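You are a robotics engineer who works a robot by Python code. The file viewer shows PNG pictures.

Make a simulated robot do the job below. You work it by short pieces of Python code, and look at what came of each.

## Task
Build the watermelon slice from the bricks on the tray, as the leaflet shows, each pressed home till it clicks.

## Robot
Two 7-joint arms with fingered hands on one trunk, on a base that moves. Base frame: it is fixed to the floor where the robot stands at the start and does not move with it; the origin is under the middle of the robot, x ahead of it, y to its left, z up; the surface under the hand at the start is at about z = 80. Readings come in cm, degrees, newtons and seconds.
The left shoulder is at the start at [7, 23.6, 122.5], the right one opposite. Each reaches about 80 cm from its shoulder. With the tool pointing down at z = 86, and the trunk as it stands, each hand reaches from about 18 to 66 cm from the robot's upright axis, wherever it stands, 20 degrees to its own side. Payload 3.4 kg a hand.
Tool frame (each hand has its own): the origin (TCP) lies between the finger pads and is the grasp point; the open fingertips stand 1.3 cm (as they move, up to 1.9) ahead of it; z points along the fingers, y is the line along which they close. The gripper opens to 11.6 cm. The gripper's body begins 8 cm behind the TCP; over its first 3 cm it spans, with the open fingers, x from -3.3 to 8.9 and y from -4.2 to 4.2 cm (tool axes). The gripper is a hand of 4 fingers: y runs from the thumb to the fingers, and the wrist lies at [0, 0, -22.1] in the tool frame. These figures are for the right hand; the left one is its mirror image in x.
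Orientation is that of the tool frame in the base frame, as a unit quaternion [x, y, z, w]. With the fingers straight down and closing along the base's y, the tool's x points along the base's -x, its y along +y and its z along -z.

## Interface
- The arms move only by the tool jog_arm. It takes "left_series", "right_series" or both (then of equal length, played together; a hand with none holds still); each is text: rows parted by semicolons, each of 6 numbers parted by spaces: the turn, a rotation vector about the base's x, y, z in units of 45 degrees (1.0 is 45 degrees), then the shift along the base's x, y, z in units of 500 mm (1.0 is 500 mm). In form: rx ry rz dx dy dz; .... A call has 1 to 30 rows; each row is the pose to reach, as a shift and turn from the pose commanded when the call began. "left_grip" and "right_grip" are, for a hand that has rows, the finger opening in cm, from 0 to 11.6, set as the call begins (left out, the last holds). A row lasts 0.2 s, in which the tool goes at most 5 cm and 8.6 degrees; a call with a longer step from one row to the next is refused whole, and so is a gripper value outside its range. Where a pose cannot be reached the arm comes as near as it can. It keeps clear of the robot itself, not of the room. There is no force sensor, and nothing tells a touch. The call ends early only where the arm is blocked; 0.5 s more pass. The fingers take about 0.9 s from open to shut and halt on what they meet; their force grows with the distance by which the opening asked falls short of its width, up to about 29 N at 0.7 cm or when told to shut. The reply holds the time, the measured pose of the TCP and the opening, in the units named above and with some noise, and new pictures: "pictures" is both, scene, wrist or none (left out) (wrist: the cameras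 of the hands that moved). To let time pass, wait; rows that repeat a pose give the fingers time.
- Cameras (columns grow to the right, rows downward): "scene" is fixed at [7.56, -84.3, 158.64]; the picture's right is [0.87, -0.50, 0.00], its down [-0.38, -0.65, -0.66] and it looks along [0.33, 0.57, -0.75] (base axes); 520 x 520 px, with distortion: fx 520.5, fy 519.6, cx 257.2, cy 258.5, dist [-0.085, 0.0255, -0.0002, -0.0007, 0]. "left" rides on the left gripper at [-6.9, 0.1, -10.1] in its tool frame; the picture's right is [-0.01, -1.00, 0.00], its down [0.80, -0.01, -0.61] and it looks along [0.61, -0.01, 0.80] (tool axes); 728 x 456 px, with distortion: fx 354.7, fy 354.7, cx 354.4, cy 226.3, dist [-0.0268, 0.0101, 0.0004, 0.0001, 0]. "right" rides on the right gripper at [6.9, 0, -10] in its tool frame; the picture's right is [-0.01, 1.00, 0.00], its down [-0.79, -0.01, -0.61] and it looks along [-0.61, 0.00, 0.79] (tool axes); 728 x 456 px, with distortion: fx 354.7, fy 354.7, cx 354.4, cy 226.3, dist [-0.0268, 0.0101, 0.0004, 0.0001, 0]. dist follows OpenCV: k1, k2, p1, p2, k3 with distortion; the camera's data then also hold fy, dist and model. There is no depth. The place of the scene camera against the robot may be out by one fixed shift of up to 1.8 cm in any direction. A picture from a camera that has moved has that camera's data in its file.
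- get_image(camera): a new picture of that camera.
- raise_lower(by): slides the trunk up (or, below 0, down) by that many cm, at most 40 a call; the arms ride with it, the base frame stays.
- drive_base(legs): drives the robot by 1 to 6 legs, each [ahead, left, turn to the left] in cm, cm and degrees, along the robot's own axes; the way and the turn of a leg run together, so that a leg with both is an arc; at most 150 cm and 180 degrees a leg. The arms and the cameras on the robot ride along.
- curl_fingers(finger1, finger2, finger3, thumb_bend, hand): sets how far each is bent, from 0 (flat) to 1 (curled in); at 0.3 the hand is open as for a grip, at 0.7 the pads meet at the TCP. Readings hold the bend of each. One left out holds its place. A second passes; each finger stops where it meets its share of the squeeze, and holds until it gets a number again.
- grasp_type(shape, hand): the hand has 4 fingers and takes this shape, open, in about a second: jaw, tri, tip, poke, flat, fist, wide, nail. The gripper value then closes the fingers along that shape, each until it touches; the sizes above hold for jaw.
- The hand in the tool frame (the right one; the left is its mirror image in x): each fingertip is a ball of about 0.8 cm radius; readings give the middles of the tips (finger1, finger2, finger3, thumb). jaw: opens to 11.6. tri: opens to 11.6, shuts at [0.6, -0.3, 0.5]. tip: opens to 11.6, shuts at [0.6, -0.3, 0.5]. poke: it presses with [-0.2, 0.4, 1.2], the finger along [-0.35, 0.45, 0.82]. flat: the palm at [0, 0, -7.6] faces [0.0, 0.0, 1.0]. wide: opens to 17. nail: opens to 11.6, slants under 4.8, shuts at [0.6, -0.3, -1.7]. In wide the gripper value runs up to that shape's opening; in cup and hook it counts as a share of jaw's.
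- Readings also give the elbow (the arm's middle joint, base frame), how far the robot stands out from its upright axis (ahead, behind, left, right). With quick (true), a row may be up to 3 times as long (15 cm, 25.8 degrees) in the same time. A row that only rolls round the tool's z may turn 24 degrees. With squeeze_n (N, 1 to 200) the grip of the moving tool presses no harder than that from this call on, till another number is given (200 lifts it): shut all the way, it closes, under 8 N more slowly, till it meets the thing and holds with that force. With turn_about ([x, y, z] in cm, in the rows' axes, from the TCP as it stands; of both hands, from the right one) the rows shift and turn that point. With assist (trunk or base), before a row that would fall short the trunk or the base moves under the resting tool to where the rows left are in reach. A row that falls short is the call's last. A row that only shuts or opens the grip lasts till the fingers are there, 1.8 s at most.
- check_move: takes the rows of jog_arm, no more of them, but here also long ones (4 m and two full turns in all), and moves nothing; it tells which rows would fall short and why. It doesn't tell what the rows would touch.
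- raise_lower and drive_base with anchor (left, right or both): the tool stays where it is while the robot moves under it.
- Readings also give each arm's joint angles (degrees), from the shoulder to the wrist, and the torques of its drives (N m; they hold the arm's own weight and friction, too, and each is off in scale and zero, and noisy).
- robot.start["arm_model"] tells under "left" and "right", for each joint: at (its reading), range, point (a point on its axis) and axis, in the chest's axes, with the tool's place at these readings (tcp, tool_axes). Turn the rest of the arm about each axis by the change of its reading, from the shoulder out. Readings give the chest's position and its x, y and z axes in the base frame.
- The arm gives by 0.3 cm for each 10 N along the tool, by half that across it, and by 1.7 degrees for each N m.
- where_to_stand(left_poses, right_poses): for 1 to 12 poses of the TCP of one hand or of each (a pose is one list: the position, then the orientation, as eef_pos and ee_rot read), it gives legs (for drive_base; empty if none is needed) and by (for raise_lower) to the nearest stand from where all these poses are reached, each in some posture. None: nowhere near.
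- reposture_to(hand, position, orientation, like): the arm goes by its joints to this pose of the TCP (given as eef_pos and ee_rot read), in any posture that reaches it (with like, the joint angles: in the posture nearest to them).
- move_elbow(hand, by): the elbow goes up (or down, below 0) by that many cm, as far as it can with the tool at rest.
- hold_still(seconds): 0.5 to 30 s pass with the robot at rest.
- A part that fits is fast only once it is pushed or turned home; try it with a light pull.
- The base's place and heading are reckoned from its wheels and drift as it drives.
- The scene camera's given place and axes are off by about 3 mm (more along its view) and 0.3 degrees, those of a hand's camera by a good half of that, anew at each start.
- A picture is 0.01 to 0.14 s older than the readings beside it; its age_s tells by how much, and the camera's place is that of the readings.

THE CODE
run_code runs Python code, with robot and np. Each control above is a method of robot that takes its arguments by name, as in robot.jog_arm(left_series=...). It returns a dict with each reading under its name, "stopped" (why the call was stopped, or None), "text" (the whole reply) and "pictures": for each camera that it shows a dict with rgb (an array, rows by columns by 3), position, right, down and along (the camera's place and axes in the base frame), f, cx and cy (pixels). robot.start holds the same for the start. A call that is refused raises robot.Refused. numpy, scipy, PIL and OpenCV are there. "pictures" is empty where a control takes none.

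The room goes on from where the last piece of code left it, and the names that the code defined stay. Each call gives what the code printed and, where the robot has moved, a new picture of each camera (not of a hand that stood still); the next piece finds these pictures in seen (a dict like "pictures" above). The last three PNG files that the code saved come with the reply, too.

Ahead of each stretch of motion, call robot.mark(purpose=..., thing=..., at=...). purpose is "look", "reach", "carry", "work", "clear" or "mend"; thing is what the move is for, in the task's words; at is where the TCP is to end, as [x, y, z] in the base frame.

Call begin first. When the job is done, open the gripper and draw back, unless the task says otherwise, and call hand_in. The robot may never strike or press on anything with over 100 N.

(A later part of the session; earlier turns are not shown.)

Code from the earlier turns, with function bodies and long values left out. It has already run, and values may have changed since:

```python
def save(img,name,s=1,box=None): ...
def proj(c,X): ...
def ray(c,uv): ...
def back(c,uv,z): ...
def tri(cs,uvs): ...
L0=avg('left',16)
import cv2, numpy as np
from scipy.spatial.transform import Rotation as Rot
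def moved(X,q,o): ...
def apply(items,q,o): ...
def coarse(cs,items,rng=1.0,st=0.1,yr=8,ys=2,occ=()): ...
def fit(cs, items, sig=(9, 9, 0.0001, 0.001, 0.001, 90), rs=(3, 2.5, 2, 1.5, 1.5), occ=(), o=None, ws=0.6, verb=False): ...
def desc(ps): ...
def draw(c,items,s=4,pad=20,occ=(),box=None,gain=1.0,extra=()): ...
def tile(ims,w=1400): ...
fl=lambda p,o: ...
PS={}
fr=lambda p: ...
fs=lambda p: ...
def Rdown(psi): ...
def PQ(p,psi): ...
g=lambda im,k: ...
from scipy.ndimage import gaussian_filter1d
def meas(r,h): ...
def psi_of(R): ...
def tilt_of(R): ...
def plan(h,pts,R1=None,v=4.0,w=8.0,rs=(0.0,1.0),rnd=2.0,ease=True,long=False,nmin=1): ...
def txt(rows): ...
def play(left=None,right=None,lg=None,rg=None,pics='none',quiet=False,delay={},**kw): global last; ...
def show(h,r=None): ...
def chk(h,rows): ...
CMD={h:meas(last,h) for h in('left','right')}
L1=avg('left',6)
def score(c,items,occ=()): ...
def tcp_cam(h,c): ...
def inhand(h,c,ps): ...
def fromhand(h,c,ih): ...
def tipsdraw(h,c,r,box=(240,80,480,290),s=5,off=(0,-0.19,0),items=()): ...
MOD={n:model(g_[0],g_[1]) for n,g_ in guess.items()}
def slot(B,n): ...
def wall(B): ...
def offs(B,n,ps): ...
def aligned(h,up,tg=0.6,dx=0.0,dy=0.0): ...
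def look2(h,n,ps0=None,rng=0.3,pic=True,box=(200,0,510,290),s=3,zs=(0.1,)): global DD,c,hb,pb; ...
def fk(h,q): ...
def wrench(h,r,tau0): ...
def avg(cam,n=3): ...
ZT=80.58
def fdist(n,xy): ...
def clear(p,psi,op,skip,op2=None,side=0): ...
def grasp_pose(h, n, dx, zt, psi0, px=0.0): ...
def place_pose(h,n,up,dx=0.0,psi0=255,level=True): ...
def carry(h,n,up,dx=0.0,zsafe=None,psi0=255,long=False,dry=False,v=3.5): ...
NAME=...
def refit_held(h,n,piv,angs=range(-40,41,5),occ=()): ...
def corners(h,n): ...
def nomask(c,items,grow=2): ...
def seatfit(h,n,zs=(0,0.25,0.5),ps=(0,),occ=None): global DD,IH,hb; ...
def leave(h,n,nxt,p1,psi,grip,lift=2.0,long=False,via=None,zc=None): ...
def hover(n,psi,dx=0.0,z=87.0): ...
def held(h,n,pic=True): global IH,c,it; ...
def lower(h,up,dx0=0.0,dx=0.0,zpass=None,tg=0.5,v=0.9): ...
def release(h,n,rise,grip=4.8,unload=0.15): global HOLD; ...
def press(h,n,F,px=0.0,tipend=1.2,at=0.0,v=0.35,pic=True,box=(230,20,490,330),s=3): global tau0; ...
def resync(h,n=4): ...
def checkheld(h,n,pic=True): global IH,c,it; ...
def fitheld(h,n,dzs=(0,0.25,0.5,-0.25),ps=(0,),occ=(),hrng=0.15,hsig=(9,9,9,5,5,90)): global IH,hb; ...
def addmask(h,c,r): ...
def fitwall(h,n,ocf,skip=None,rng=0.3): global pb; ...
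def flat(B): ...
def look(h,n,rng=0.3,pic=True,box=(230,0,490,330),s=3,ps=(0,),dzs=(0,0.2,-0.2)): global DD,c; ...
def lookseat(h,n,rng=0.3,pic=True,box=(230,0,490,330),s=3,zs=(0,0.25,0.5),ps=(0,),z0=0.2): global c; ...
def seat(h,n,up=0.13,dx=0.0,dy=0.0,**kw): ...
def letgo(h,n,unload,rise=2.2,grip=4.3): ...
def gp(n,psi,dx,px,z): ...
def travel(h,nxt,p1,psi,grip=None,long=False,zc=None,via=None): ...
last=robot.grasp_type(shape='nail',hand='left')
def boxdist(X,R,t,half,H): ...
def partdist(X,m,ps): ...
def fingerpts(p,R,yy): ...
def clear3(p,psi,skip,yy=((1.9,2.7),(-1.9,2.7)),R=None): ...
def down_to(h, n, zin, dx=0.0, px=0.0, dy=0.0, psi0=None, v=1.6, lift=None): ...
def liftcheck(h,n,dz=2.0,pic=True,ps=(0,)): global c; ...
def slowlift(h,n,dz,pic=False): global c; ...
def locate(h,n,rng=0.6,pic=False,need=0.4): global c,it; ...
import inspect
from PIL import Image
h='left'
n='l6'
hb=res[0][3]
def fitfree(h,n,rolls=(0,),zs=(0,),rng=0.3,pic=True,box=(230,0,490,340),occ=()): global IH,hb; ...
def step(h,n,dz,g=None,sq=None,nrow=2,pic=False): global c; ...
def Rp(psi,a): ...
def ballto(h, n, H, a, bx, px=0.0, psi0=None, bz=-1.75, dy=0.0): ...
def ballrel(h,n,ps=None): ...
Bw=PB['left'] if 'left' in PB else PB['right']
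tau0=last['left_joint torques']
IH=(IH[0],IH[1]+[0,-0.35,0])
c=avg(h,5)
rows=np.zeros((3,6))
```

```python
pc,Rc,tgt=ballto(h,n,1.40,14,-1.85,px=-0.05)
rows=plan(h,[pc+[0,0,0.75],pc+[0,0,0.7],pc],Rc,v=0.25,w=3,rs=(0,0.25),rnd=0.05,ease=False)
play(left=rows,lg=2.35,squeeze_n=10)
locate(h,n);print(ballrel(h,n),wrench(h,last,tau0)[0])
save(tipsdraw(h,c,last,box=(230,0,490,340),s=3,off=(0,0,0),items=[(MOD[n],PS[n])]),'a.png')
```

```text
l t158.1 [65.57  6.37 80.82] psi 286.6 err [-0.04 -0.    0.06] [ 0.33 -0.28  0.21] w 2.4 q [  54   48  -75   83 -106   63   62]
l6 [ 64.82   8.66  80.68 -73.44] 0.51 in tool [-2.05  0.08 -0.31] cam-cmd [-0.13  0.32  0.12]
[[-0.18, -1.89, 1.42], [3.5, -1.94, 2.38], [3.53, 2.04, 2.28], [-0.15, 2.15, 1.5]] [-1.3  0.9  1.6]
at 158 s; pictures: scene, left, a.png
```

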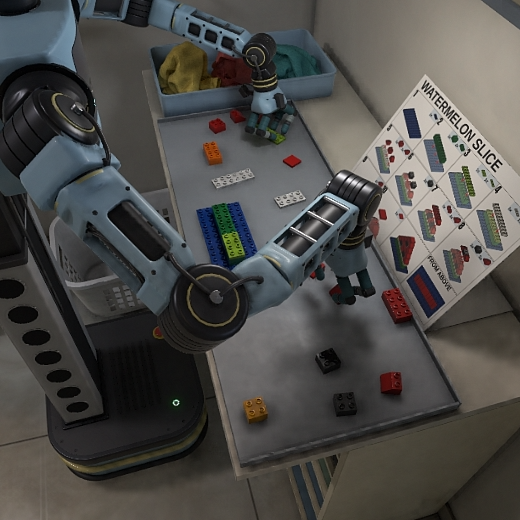

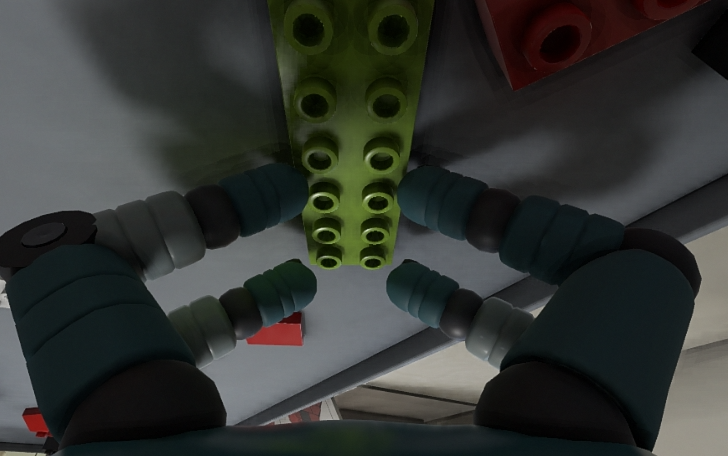

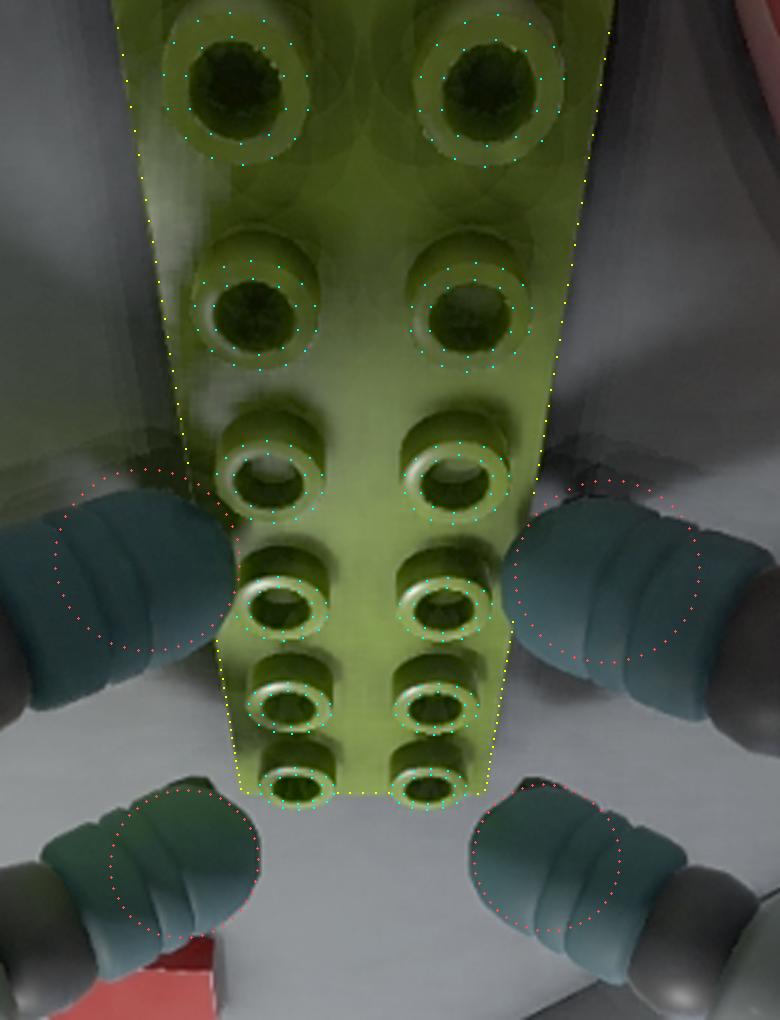

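```python
IH=inhand(h,c,PS[n])
step(h,n,-0.15,g=1.2,sq=2.5,nrow=2,pic=True);print(ballrel(h,n,hb[0][1]),last['left_bend'])
```

```text
l t159.0 [65.55  6.43 80.98] psi 286.6 err [-0.06  0.06  0.37] [ 0.51 -0.42  0.24] w 1.69 q [  55   48  -75   83 -106   63   62]
  F [-0.8  1.5  6.2]
 free 0.46 [ 64.84   8.67  80.57 -73.15   0.19  -0.06] in tool [-2.04  0.03 -0.23] [179.8 -14.   -0.2] [[-1.9, 1.72, -1.82], [1.91, 1.41, -1.9], [1.96, -1.34, -1.86], [-1.85, -1.68, -1.8]]
[[-0.25, -1.7, 1.57], [3.43, -1.41, 2.57], [3.5, 1.34, 2.55], [-0.19, 1.7, 1.58]] [0.69, 0.72, 0.72, 0.48]
at 159 s; pictures: scene, left, a.png
```

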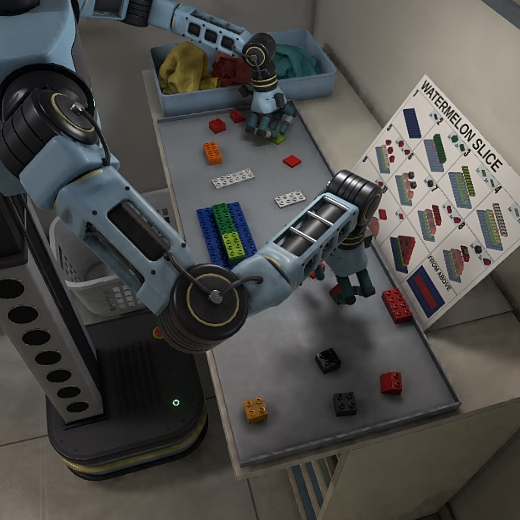

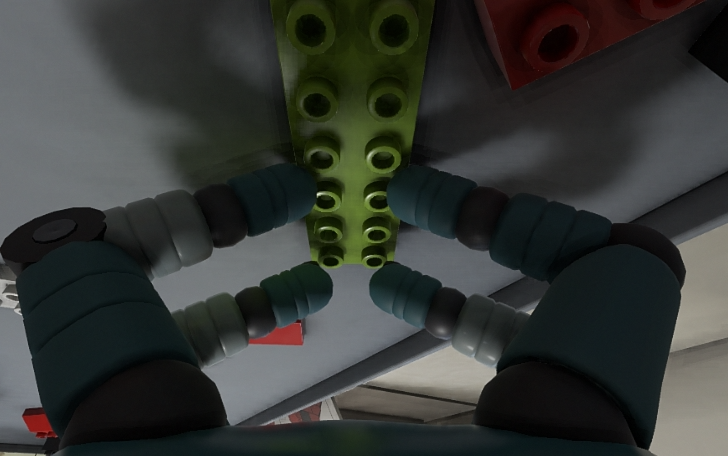

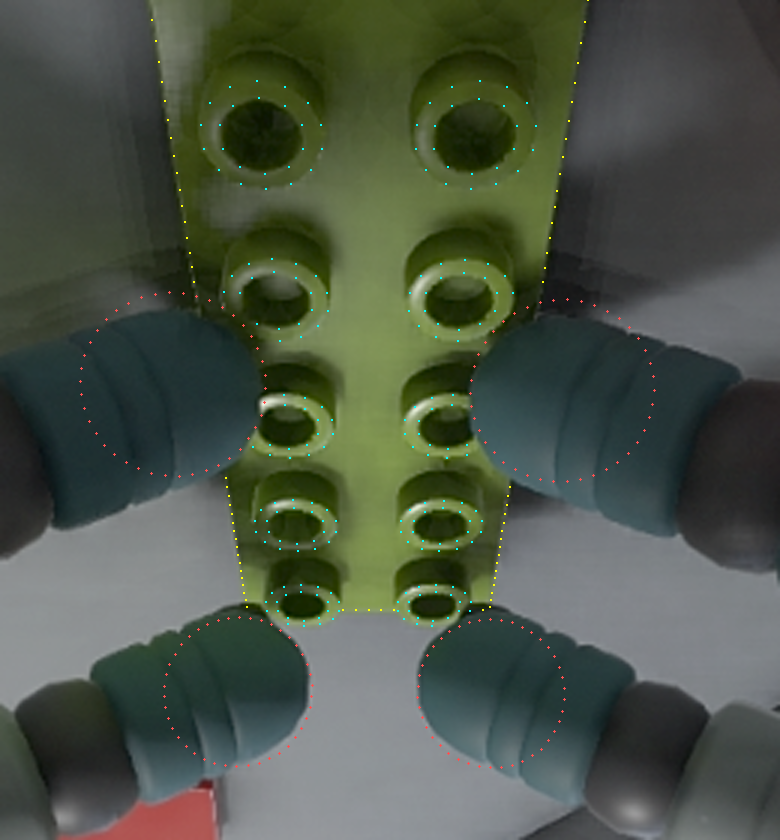

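```python
robot.mark(purpose='carry',thing=NAME[n],at=(CMD[h][0]+[0,0,1.3]).round(1).tolist())
rows=np.zeros((5,6));rows[:,5]=np.array([0.15,0.3,0.5,0.85,1.3])/50
play(left=rows);print(wrench(h,last,tau0)[0])
c=avg(h,3);addmask(h,c,last);fitfree(h,n,zs=(0,0.4,1.0),box=(230,0,490,340));print(ballrel(h,n,hb[0][1]),last['left_bend'])
```

```text
l t160.5 [65.5   6.3  81.94] psi 286.8 err [-0.11 -0.07  0.03] [ 0.32 -0.26  0.37] w 1.33 q [  55   48  -75   84 -106   64   63]
[-1.7  0.8  0.1]
 free 0.51 [ 64.82   8.54  80.6  -73.88   0.16  -0.1 ] in tool [-2.35  0.03  0.71] [179.6 -14.    0.6] [[-1.91, 1.51, -1.73], [1.91, 1.41, -1.9], [1.94, -1.24, -1.84], [-1.75, -1.44, -1.78]]
[[-0.15, -1.5, 2.47], [3.52, -1.36, 3.55], [3.53, 1.29, 3.51], [-0.03, 1.46, 2.57]] [0.71, 0.72, 0.73, 0.48]
at 160 s; pictures: scene, left, a.png
```

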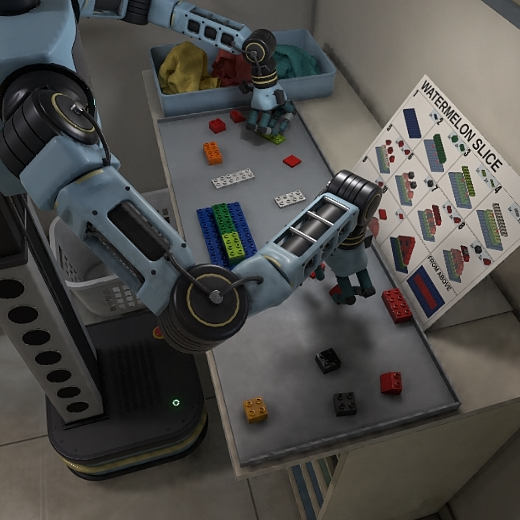

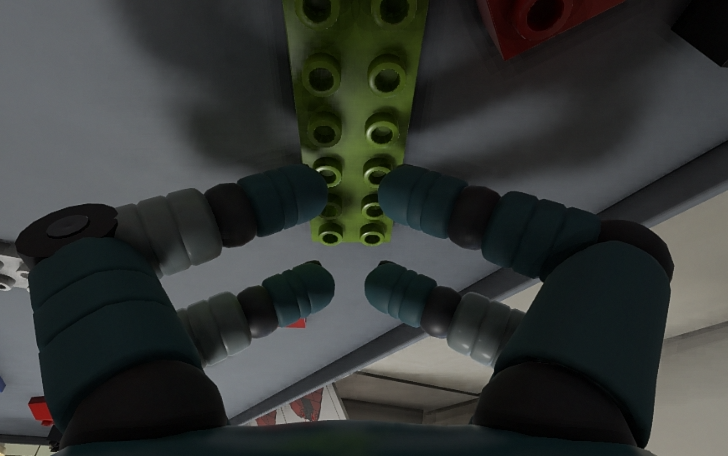

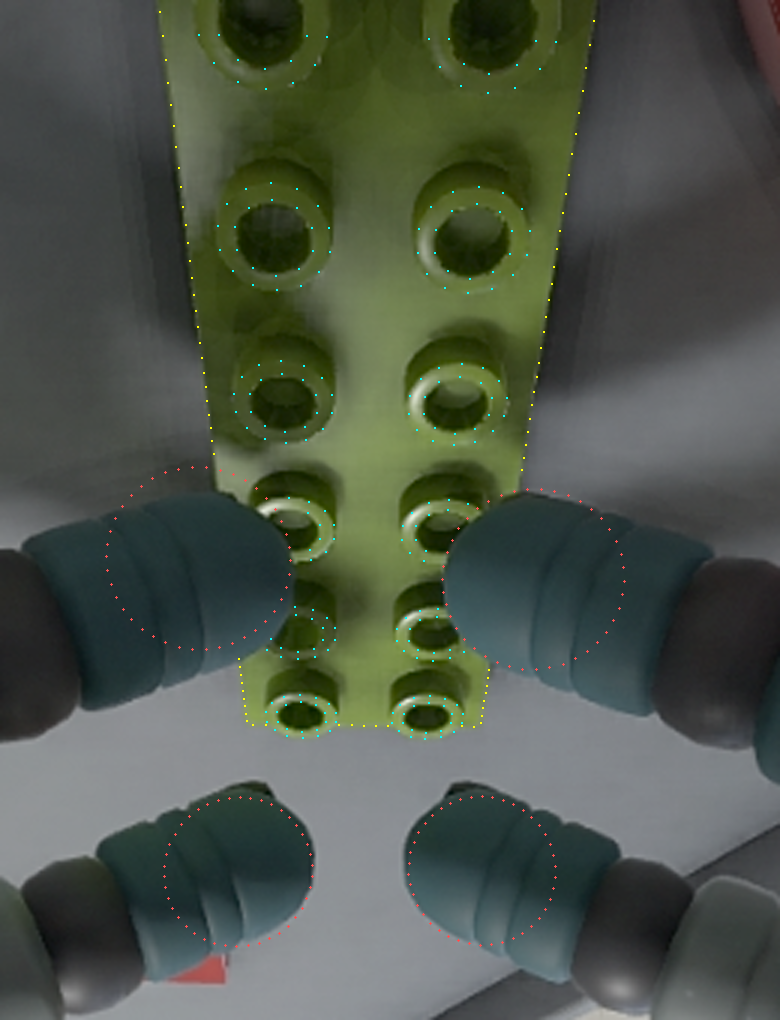

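```python
PS[n]=flat(hb[0][1])
pc,Rc,tgt=ballto(h,n,0.98,14,-1.85,px=0.03)
robot.mark(purpose='mend',thing=NAME[n],at=tgt.round(1).tolist())
rows=plan(h,[pc+[0,0,1.2],pc+[0,0,0.9],pc],Rc,v=0.35,w=3,rs=(0,0.25),rnd=0.05,ease=False)
play(left=rows,lg=2.9,squeeze_n=10)
locate(h,n);print(ballrel(h,n),wrench(h,last,tau0)[0])
IH=inhand(h,c,PS[n])
play(left=np.zeros((1,6)),lg=0,squeeze_n=5);print(wrench(h,last,tau0)[0])
c=avg(h,3);addmask(h,c,last);fitfree(h,n,box=(230,0,490,340));print(ballrel(h,n,hb[0][1]),last['left_bend'])
```

```text
l t161.8 [65.74  6.27 80.51] psi 286.1 err [0.14 0.04 0.12] [ 0.2  -0.01  0.19] w 2.88 q [  54   47  -75   82 -105   63   61]
l6 [ 64.88   8.63  80.54 -74.22] 0.49 in tool [-2.12  0.03 -0.65] cam-cmd [-0.08  0.29  0.03]
[[-0.06, -2.15, 1.22], [3.67, -2.2, 1.99], [3.68, 2.22, 2.01], [0.0, 2.28, 1.12]] [-0.1  1.3  4. ]
l t165.5 [65.55  6.24 80.65] psi 286.1 err [-0.05  0.01  0.26] [ 0.45 -0.06  0.2 ] w 1.59 q [  54   47  -75   82 -105   63   61]
[-0.9  1.5  8.2]
 free 0.34 [ 64.82   8.6   80.71 -74.4   -0.73  -0.19] in tool [-2.19  0.08 -0.55] [179.8 -13.2   0.6] [[-1.9, 1.7, -1.68], [1.87, 1.32, -1.83], [1.92, -1.39, -1.73], [-1.83, -1.71, -1.7]]
[[0.04, -1.62, 1.16], [3.67, -1.21, 2.17], [3.72, 1.5, 2.09], [0.07, 1.79, 1.2]] [0.68, 0.72, 0.71, 0.48]
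at 166 s; pictures: scene, left, a.png
```

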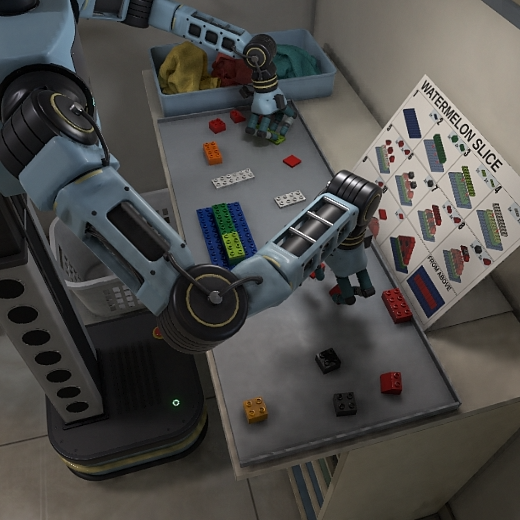

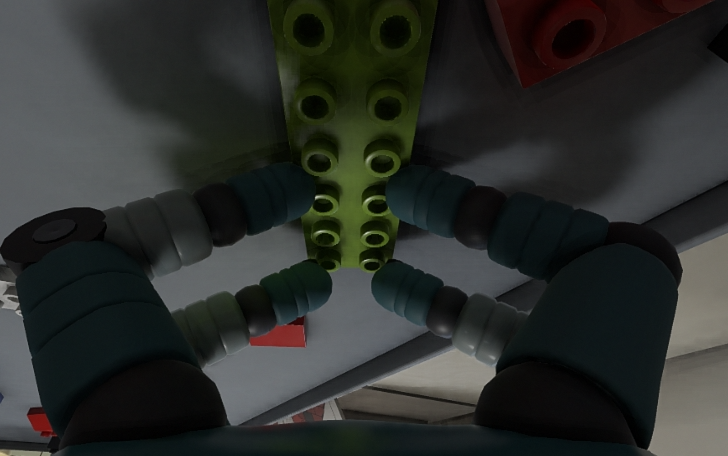

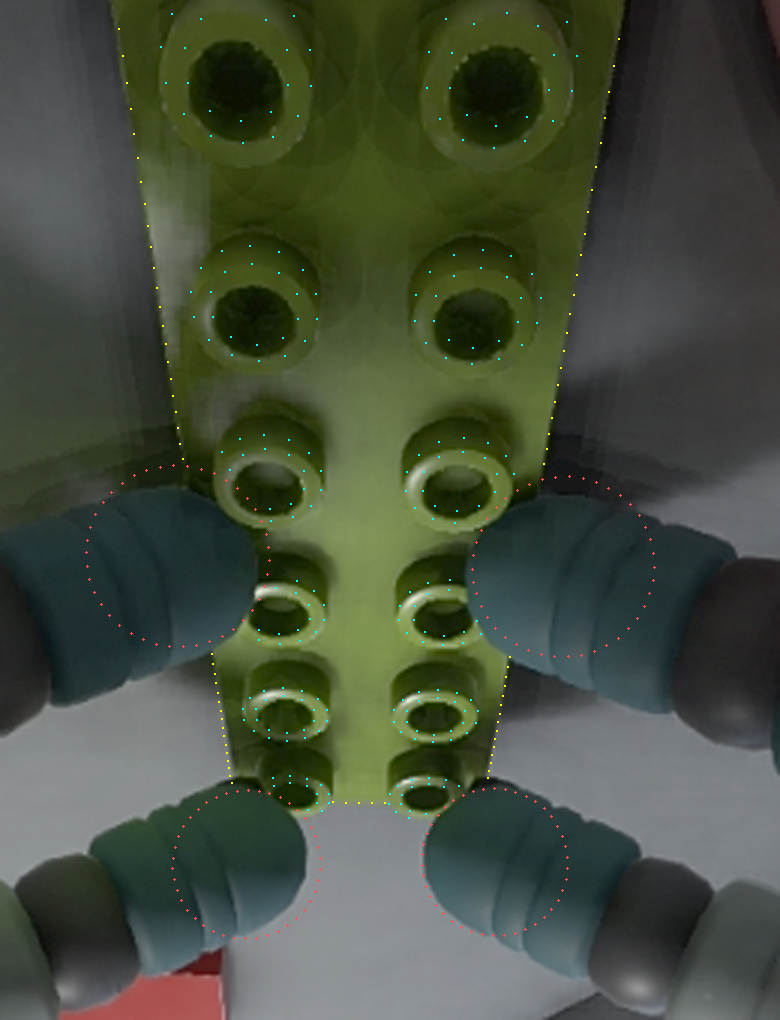

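```python
IH=(IH[0],IH[1]+[0,0,0.1]);fitfree(h,n,zs=(0,0.12,0.25),pic=False);print(ballrel(h,n,hb[0][1]))
u=PS[n][0][:,0].copy();u[2]=0;u=u*np.sign(u@CMD[h][1][:,0])
robot.mark(purpose='carry',thing=NAME[n],at=(CMD[h][0]+u*3.3+[0,0,1.3]).round(1).tolist())
s_=np.array([0.4,1.3,2.3,3.0,3.3,3.3,3.3]);z_=np.array([0.12,0.18,0.22,0.25,0.45,0.9,1.4])
rows=np.zeros((len(s_),6));rows[:,3:]=(s_[:,None]*u+z_[:,None]*[0,0,1])/50
play(left=rows);print(wrench(h,last,tau0)[0])
c=avg(h,3);addmask(h,c,last);fitfree(h,n,zs=(0,0.4,1.0),box=(230,0,490,340));print(ballrel(h,n,hb[0][1]),last['left_bend'])
```

```text
free 0.47 [ 64.87   8.46  80.65 -74.29   0.15  -0.06] in tool [-2.06  0.07 -0.46] [179.9 -14.1   0.5] [[-1.9, 1.7, -1.68], [1.87, 1.32, -1.83], [1.92, -1.39, -1.73], [-1.83, -1.71, -1.7]]
[[-0.12, -1.63, 1.22], [3.49, -1.22, 2.28], [3.54, 1.49, 2.2], [-0.09, 1.78, 1.26]]
l t167.5 [66.56  3.03 81.83] psi 286.2 err [ 0.06 -0.02  0.04] [ 0.12 -0.1   0.29] w 0.2 q [  57   42  -75   79 -106   65   64]
[-0.1  0.8 -0.9]
 free 0.29 [ 66.01   5.01  80.63 -74.75   0.61  -0.35] in tool [-2.   -0.    0.71] [179.7 -14.8   0.8] [[-1.92, 1.03, -1.84], [1.87, 0.46, -1.69], [1.92, -0.51, -1.57], [-1.83, -1.2, -1.82]]
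[[-0.56, -1.05, 2.48], [3.13, -0.43, 3.31], [3.2, 0.54, 3.2], [-0.5, 1.18, 2.49]] [0.74, 0.77, 0.76, 0.48]
at 168 s; pictures: scene, left, a.png
```

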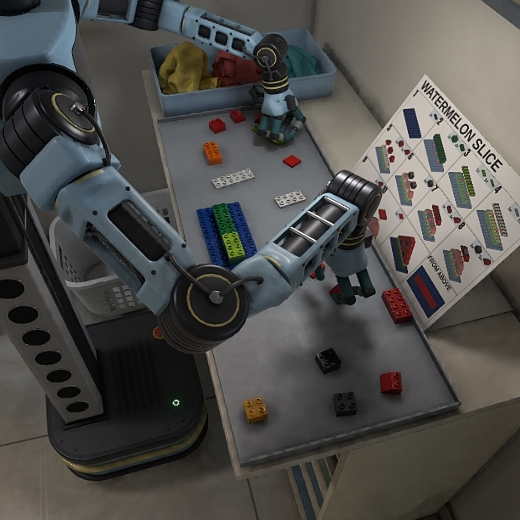

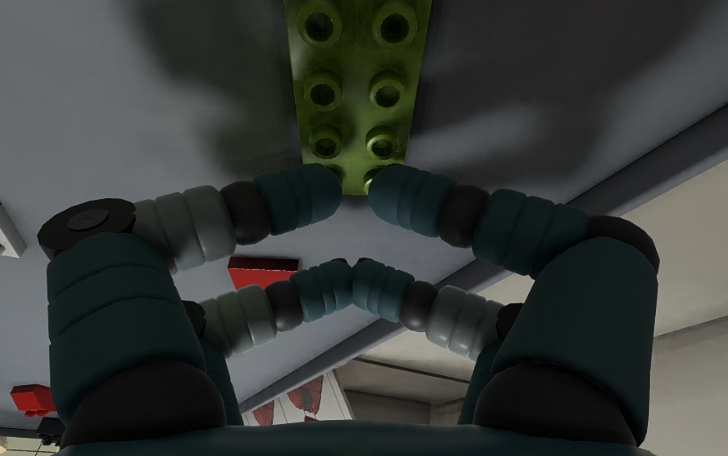

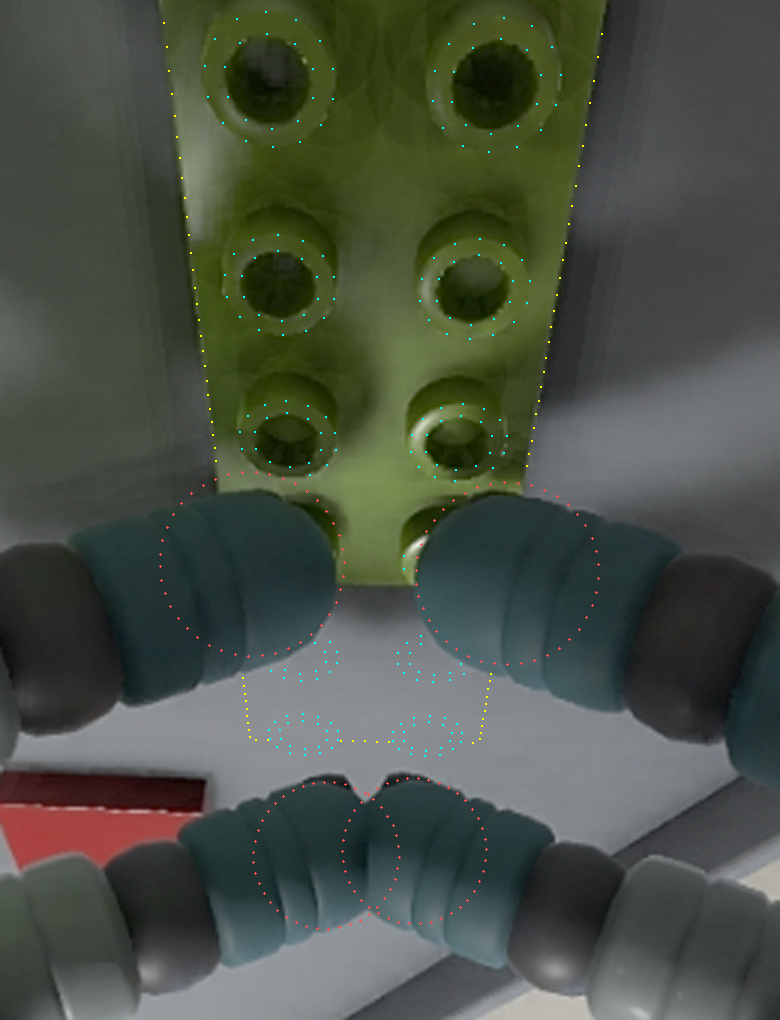

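```python
R_,t_=hb[0][1];PS[n]=flat((R_,t_-3.2*R_[:,0]));locate(h,n,pic=True)
R,t=PS[n]
for k in['s8','s7','k3','t','r2']:
    Rk,tk=PS[k];cs=np.array([[a,b,0] for a in(-1.58,1.58) for b in(-1.58,1.58)])@Rk.T+tk
    print(k,((cs-t)@R)[:,:2].round(1).tolist())
AMl=robot.start['arm_model']['left'];print(AMl if len(str(AMl))<2500 else str(AMl)[:2500])
```

```text
l6 [ 65.18   8.09  80.66 -74.8 ] 0.44 in tool [-5.09 -0.05 -0.1 ] cam-cmd [0.   0.26 0.01]
s8 [[-5.9, 5.6], [-4.1, 3.0], [-8.5, 3.9], [-6.7, 1.2]]
s7 [[-10.5, -2.8], [-13.5, -1.7], [-9.5, 0.2], [-12.5, 1.2]]
k3 [[-3.8, 7.2], [-6.9, 7.4], [-3.6, 10.3], [-6.7, 10.5]]
t [[12.5, -5.9], [9.4, -5.7], [12.6, -2.7], [9.5, -2.6]]
r2 [[-11.0, -9.7], [-14.1, -9.2], [-10.4, -6.6], [-13.6, -6.1]]
{'at': [89.7, 7.15, -80.32, 64.76, -94.48, 98.51, -32.76], 'range': [[-66.0, 170.0], [-23.0, 147.0], [-147.0, 147.0], [2.0, 144.0], [-164.0, 164.0], [-115.0, 115.0], [-172.0, 172.0]], 'point': [[6.68, 17.09, 0.0], [6.68, 23.78, -0.01], [14.82, 24.8, -0.03], [34.17, 24.38, 0.4], [41.78, 17.83, 1.66], [52.81, 0.67, 4.8], [52.84, 0.66, -0.7]], 'axis': [[0.0, -1.0, 0.0014], [0.0026, 0.0014, 1.0], [-0.9922, -0.1245, 0.0027], [0.0184, -0.1682, -0.9856], [-0.5346, 0.8314, -0.1518], [0.8409, 0.5412, 0.0026], [-0.0043, 0.0019, 1.0]], 'slides': [False, False, False, False, False, False, False], 'tcp': [52.91, 0.63, -17.34], 'tool_axes': [[-1.0, 0.0, -0.0043], [0.0, 1.0, -0.0019], [0.0043, -0.0019, -1.0]]}
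at 168 s; pictures: a.png
```

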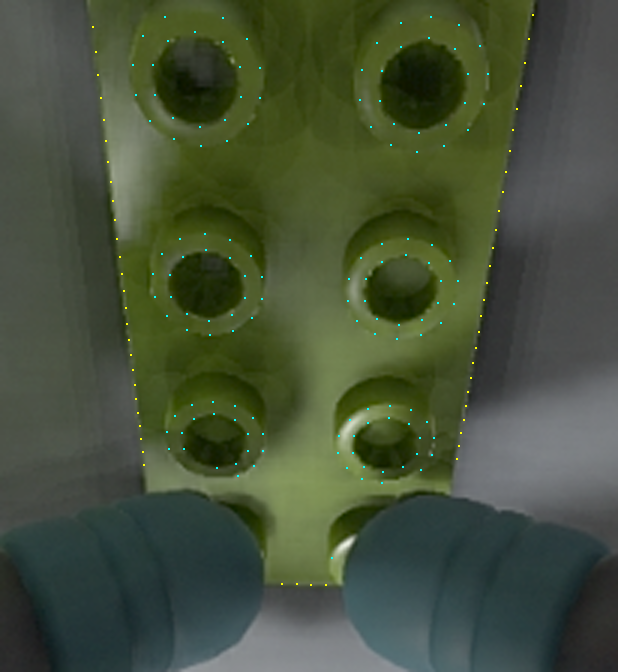

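```python
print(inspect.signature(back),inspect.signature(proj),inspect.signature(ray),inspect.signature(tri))
Sc=avg('scene',8)
im=np.clip(Sc['rgb'],0,255).astype(float)[15:150,135:350];im=255*(im/im.max())**0.7
im=cv2.resize(im.astype(np.uint8),None,fx=6,fy=6,interpolation=cv2.INTER_CUBIC)
for u in range(140,350,20): cv2.putText(im,str(u),((u-135)*6,12),0,0.4,(255,255,0));cv2.line(im,((u-135)*6+3,0),((u-135)*6+3,6),(255,255,0))
for v in range(20,150,20): cv2.putText(im,str(v),(8,(v-15)*6+6),0,0.4,(255,255,0));cv2.line(im,(0,(v-15)*6+3),(6,(v-15)*6+3),(255,255,0))
Image.fromarray(im).save('s.png')
for nm in ['L0','L1']:
    d=globals()[nm];print(nm,d['position'],d['along'])
Image.fromarray(np.vstack([g(L0['rgb'],1.3),g(L1['rgb'],1.3)])).save('l.png')
```

```text
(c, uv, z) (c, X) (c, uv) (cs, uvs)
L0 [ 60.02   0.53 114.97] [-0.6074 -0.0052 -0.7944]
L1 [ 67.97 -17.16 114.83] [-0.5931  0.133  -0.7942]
at 168 s; pictures: s.png, l.png
```

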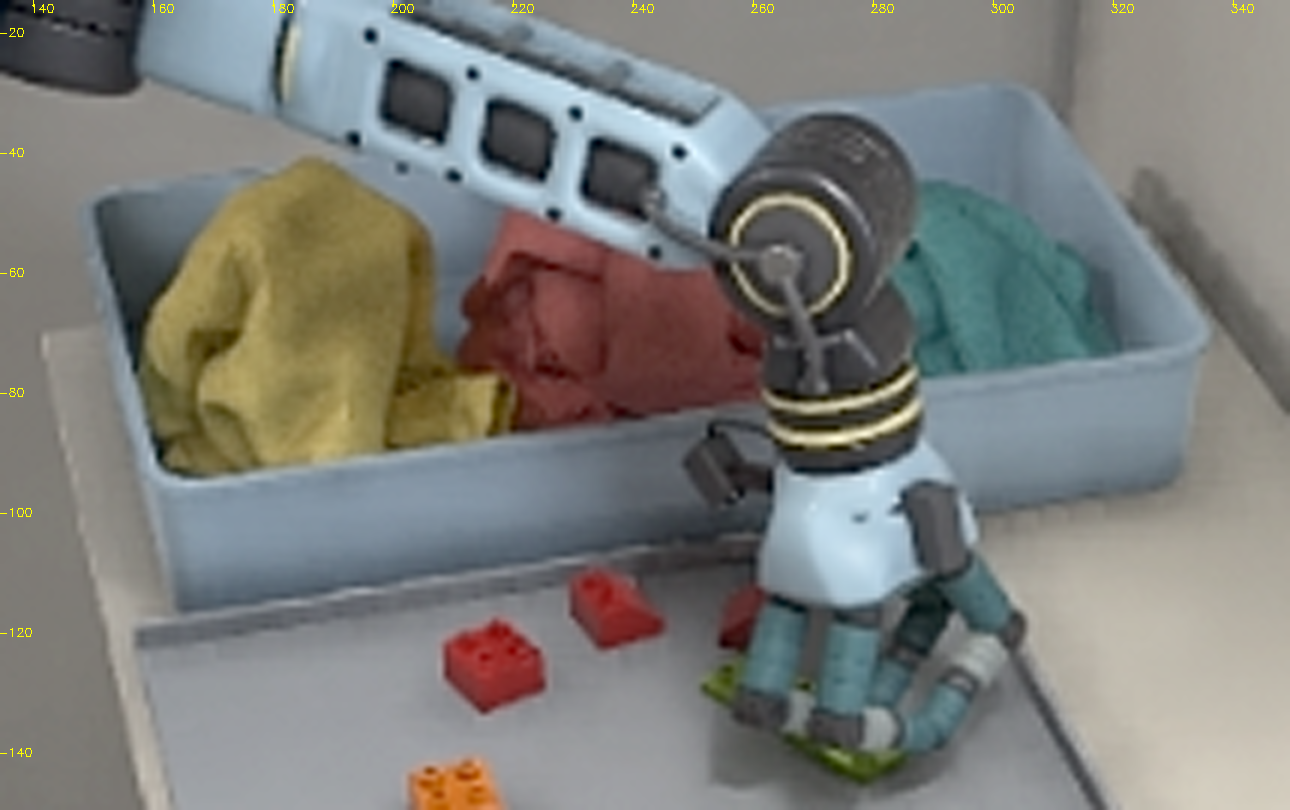

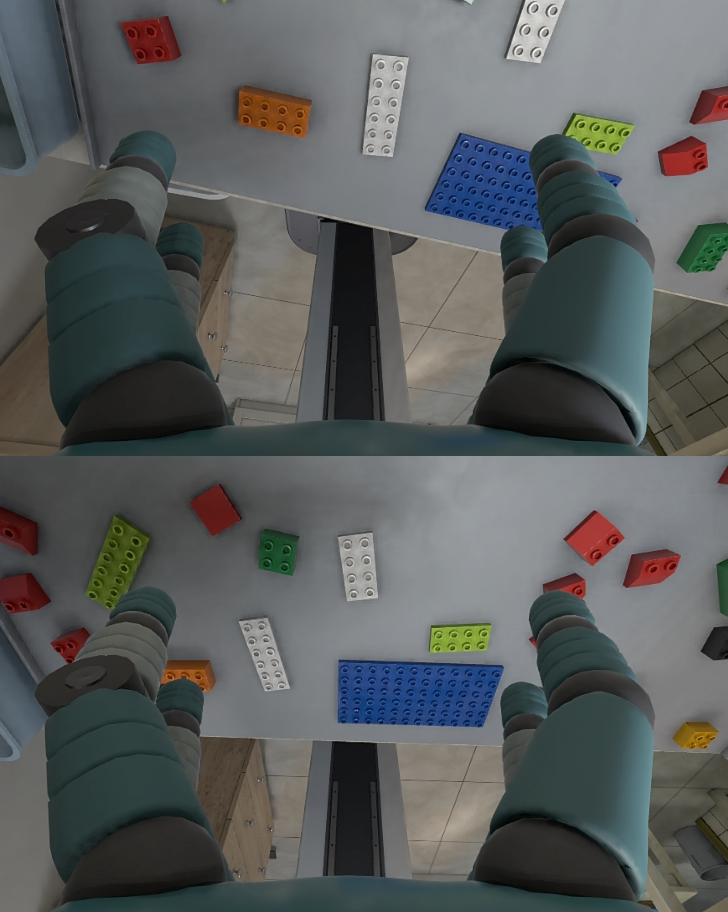

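```python
b1=back(Sc,(300,100.5),80);b2=back(Sc,(326,95.5),80);print(b1,b2)
for z in(86,88,90,92): print(z,back(Sc,(162,94),z).round(1),back(Sc,(230,86),z).round(1),back(Sc,(328,73),z).round(1))
print('rim corner',tri([Sc,L0],[(162,94),(25,165)]))
for z in(88,90,92,94): print('cloth',z,back(Sc,(185,42),z).round(1),back(Sc,(220,52),z).round(1))
def pose_ball(P,psi,a,b): Rg=Rp(psi,a);return np.array(P)-Rg@b,Rg
bfar=np.array([1.9,0,0.9])
def test(h,seq):
    p0,R0_=CMD[h];rows=[]
    for p,R in seq: rows.append(np.r_[np.degrees(Rot.from_matrix(R@R0_.T).as_rotvec())/45,(p-p0)/50])
    return chk(h,np.array(rows))
t=PS['l6'][1]
seq=[pose_ball(t+[0,0,8],ps,a,bfar) for ps,a in((270,5),(225,-10),(180,-25),(140,-45),(105.2,-57))]+[pose_ball(t+[0,0,0.8],105.2,-57,bfar)]
print(test(h,seq))
ts=slot(Bw,'l6')[1]
seq2=seq+[pose_ball(t+[0,0,8],100,-57,bfar),pose_ball(ts+[0,0,5],75.6,-57,bfar),pose_ball(ts+[0,0,0.8],75.6,-57,bfar)]
print(test(h,seq2))
for k,ps in(('w4',174),('w6',175.5),('t',103),('t',193)):
    print(k,ps,test(h,seq2+[pose_ball(PS[k][1]+[0,0,8],(ps+75)/2,-57,bfar),pose_ball(PS[k][1]+[0,0,8],ps,-57,bfar),pose_ball(PS[k][1]+[0,0,0.7],ps,-60,bfar)]))
print('wrist',seq[-1][0]-seq[-1][1][:,2]*22.1)
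```

```text
[80.77021838 19.5224734  80.        ] [88.53825144 18.12233618 80.        ]
86 [45.9 32.1 86. ] [63.  26.7 86. ] [89.5 19.5 86. ]
88 [44.9 28.9 88. ] [61.5 23.6 88. ] [87.2 16.6 88. ]
90 [43.8 25.7 90. ] [59.9 20.6 90. ] [85.  13.8 90. ]
92 [42.7 22.5 92. ] [58.4 17.5 92. ] [82.7 10.9 92. ]
rim corner (array([45.22958609, 29.75286588, 87.24524901]), [array([0.5, 0.7]), array([-2.4,  1.5])])
cloth 88 [61.6 51.8 88. ] [67.6 41.2 88. ]
cloth 90 [60.1 48.  90. ] [65.9 37.7 90. ]
cloth 92 [58.5 44.1 92. ] [64.2 34.1 92. ]
cloth 94 [57.  40.3 94. ] [62.5 30.6 94. ]
every row is in reach
left fingertips at the last pose, as now bent (base frame): [[66.1, 8.5, 86.2], [65.1, 10.3, 82.9], [64.2, 10.0, 82.9], [64.0, 7.9, 86.0]]
every row is in reach
left fingertips at the last pose, as now bent (base frame): [[41.0, -15.5, 88.7], [41.0, -13.5, 85.4], [40.0, -13.3, 85.4], [38.8, -15.0, 88.5]]
w4 174 left hand would fall short: row 10, 11 (row 10: joint 3, 5 at its end (1 is at the shoulder); short by 1.9 cm and 36.0 degrees; another posture of the arm reaches the last pose; with assist the robot looks for a place from which the rows are in reach)
left fingertips at the last pose, as now bent (base frame): [[55.8, -13.9, 86.0], [54.0, -14.2, 82.6], [54.0, -15.2, 82.6], [55.6, -16.1, 85.8]]
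w6 175.5 left hand would fall short: row 10, 11 (row 10: joint 3, 5 at its end (1 is at the shoulder); short by 2.9 cm and 53.0 degrees; another posture of the arm reaches the last pose; with assist the robot looks for a place from which the rows are in reach)
left fingertips at the last pose, as now bent (base frame): [[48.2, -1.4, 86.0], [46.3, -1.8, 82.6], [46.3, -2.8, 82.6], [48.0, -3.6, 85.8]]
t 103 every row is in reach
left fingertips at the last pose, as now bent (base frame): [[64.9, -3.0, 86.0], [64.0, -1.3, 82.6], [63.0, -1.6, 82.6], [62.8, -3.5, 85.8]]
t 193 left hand would fall short: row 10, 11 (row 10: joint 3, 5 at its end (1 is at the shoulder); short by 3.6 cm and 40.0 degrees; another posture of the arm reaches the last pose; with assist the robot looks for a place from which the rows are in reach)
left fingertips at the last pose, as now bent (base frame): [[63.4, -2.8, 86.0], [61.7, -3.7, 82.6], [62.0, -4.6, 82.6], [63.9, -4.9, 85.8]]
wrist [60.39183988 25.70252487 95.57553691]
at 168 s; pictures: scene
```

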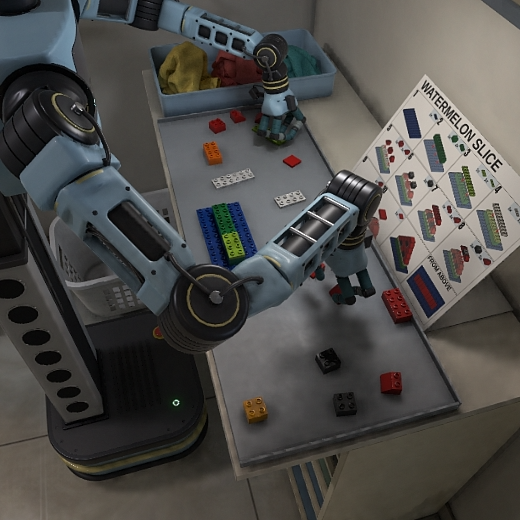

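```python
def Rtl(psi,tilt,dr):
    d=np.radians(dr);return Rot.from_rotvec(np.radians(tilt)*np.array([np.sin(d),-np.cos(d),0])).as_matrix()@Rdown(psi)
assert np.allclose(Rtl(105,57,285),Rp(105,-57))
def rows_of(h,Ps,Rs):
    p0,R0_=CMD[h];out=[];pv=np.zeros(3)
    for p,R in zip(Ps,Rs):
        rv=Rot.from_matrix(R@R0_.T).as_rotvec();a=np.linalg.norm(rv)
        if a>1e-6:
            alt=rv*(a-2*np.pi)/a
            if np.linalg.norm(alt-pv)<np.linalg.norm(rv-pv): rv=alt
        pv=rv;out.append(np.r_[np.degrees(rv)/45,(p-p0)/50])
    return np.array(out)
def keypath(h,keys,b=(0,0,0),v=4.0,w=7.8,sm=12):
    # keys: (point, psi, tilt, tilt direction); the point is the tool point b; the first key is the present pose
    K=np.array([np.r_[k[0],k[1:]] for k in keys],float);b=np.array(b,float)
    d=np.r_[0,np.cumsum(np.maximum(np.linalg.norm(np.diff(K[:,:3],axis=0),axis=1)/v*2,np.linalg.norm(np.diff(K[:,3:5],axis=0),axis=1)/w)+1e-6)]
    n_=400;s=np.linspace(0,1,n_);Q=np.stack([np.interp(s*d[-1],d,K[:,k]) for k in range(6)],1)
    m=int(4*sm)+2;E=np.vstack([2*Q[0]-Q[m:0:-1],Q,2*Q[-1]-Q[-2:-m-2:-1]]);Q=gaussian_filter1d(E,sm,axis=0)[m:-m]
    Rs=[Rtl(*q[3:]) for q in Q];E0=Rot.from_matrix(CMD[h][1]@Rs[0].T).as_rotvec()
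    Rs=[Rot.from_rotvec(E0*max(0,1-3*x)).as_matrix()@R for x,R in zip(s,Rs)];Ps=np.array([q[:3]-R@b for q,R in zip(Q,Rs)])
    ds=np.linalg.norm(np.diff(Ps,axis=0),axis=1);da=np.degrees((Rot.from_matrix(Rs[1:])*Rot.from_matrix(Rs[:-1]).inv()).magnitude())
    L=np.cumsum(ds);vv=np.minimum(v,np.sqrt(3.2*np.minimum(L+0.15,(L[-1]-L)*0.6+0.1)))
    T=np.r_[0,np.cumsum(np.maximum(ds/vv,da/w)+1e-9)];N=int(np.ceil(T[-1]));ii=np.clip(np.searchsorted(T,np.arange(1,N+1)/N*T[-1]-1e-9),0,n_-1);ii[-1]=n_-1
    return rows_of(h,Ps[ii],[Rs[i] for i in ii])
t=PS['l6'][1].copy();t[2]=ZT;yw=desc(PS['l6'])[3]%360
p0=CMD[h][0]+CMD[h][1]@bfar;goal=t+Rdown(yw)@[0.4,0,0]+[0,0,5.0]
rows=keypath(h,[(p0,286.2,14,286),(p0+[-0.3,1,4.0],262,14,286),(goal+[0,0,2.5],190,28,yw),(goal,yw-180,57,yw)],b=bfar)
print(len(rows),chk(h,rows))
robot.mark(purpose='mend',thing=NAME[n],at=(CMD[h][0]+rows[-1,3:]*50).round(1).tolist())
play(left=rows,squeeze_n=14)
last=robot.grasp_type(shape='jaw',hand='left');show(h);print(last['left_fingertips'],last['left_elbow'])
locate(h,n,pic=True)
```

```text
25 every row is in reach
left fingertips at the last pose, as now bent (base frame): [[66.2, 8.1, 90.3], [65.2, 9.9, 87.0], [64.3, 9.6, 87.0], [64.1, 7.5, 90.2]]
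l t173.0 [65.42  7.59 87.74] psi 104.9 err [0.06 0.16 0.08] [ 0.   -0.07 -0.18] w 0.0 q [  28   63  -50   88  -54   41 -170]
l t173.9 [65.43  7.57 87.74] psi 105.2 err [0.07 0.14 0.08] [ 0.02  0.11 -0.19] w 11.32 q [  28   63  -50   88  -54   41 -170]
[[-1.94, 6.15, 0.58], [1.89, 6.06, 0.57], [1.86, -6.17, 0.6], [-1.87, -6.35, 0.49]] [34.91, 38.24, 110.54]
l6 [ 65.2    8.18  80.54 -74.52] 0.66 in tool [ 6.4  -0.08  3.4 ] cam-cmd [0.08 0.15 0.09]
at 174 s; pictures: scene, left, a.png
```

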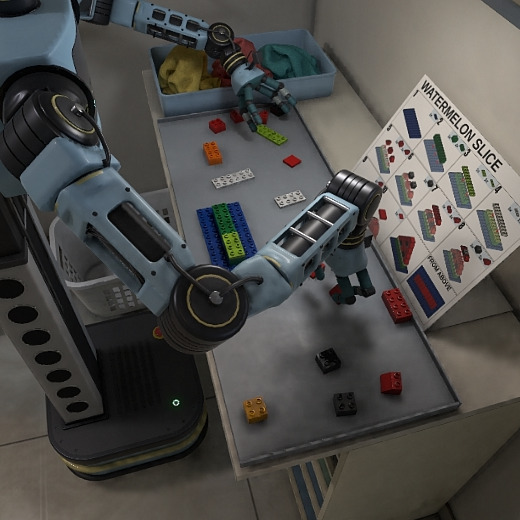

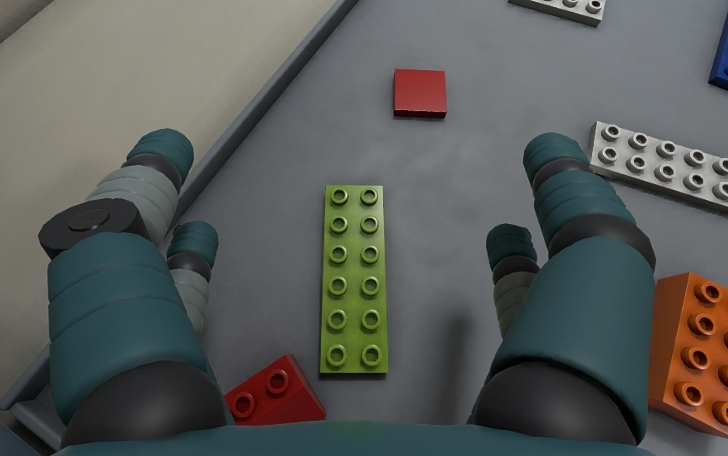

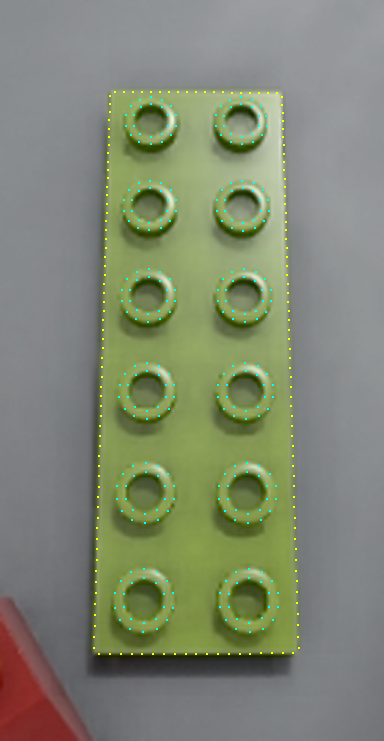

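```python
def ballto(h,n,H,a,b,px=0.0,psi0=None,dy=0.0):
    pt,Rt=tcp_cam(h,c);R,t=PS[n];y=desc(PS[n])[3];per=90 if(MOD[n]['L']==2 and MOD[n]['kind']!='slope') else 180
    ps=psi_of(Rt) if psi0 is None else psi0;psi=y+per*np.round((ps-y)/per);Rg=Rp(psi,a)
    tgt=t+Rdown(psi)@[px,dy,-H]-Rg@np.array(b)
    return CMD[h][0]+tgt-pt,Rg@Rt.T@CMD[h][1],tgt
pc,Rc,tgt=ballto(h,n,1.35,-57,bfar,px=-0.3)
rows=plan(h,[pc],Rc,v=1.0);print(len(rows),chk(h,rows))
play(left=rows,lg=4.0,squeeze_n=14);tau0=last['left_joint torques']
locate(h,n);print(ballrel(h,n),last['left_fingertips'])
save(tipsdraw(h,c,last,box=(180,130,540,456),s=3,off=(0,0,0),items=[(MOD[n],PS[n])]),'a.png')
```

```text
4 every row is in reach
left fingertips at the last pose, as now bent (base frame): [[71.6, 7.6, 85.2], [71.0, 9.6, 82.0], [59.3, 6.3, 82.0], [59.5, 4.4, 85.3]]
l t175.3 [65.19  7.52 83.91] psi 105.9 err [-0.08  0.05  0.03] [-0.1   0.16  0.04] w 4.28 q [  19   55  -39   82  -60   44 -172]
l6 [ 64.89   8.13  80.56 -74.45] 0.64 in tool [3.18 0.08 1.47] cam-cmd [-0.31  0.16  0.15]
[[1.92, 2.95, 4.77], [-0.04, 2.87, 1.54], [-0.11, -3.17, 1.62], [1.95, -3.0, 4.82]] [[-1.88, 3.01, 0.48], [1.9, 2.95, 0.59], [1.89, -3.09, 0.5], [-1.92, -2.94, 0.49]]
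at 175 s; pictures: scene, left, a.png
```

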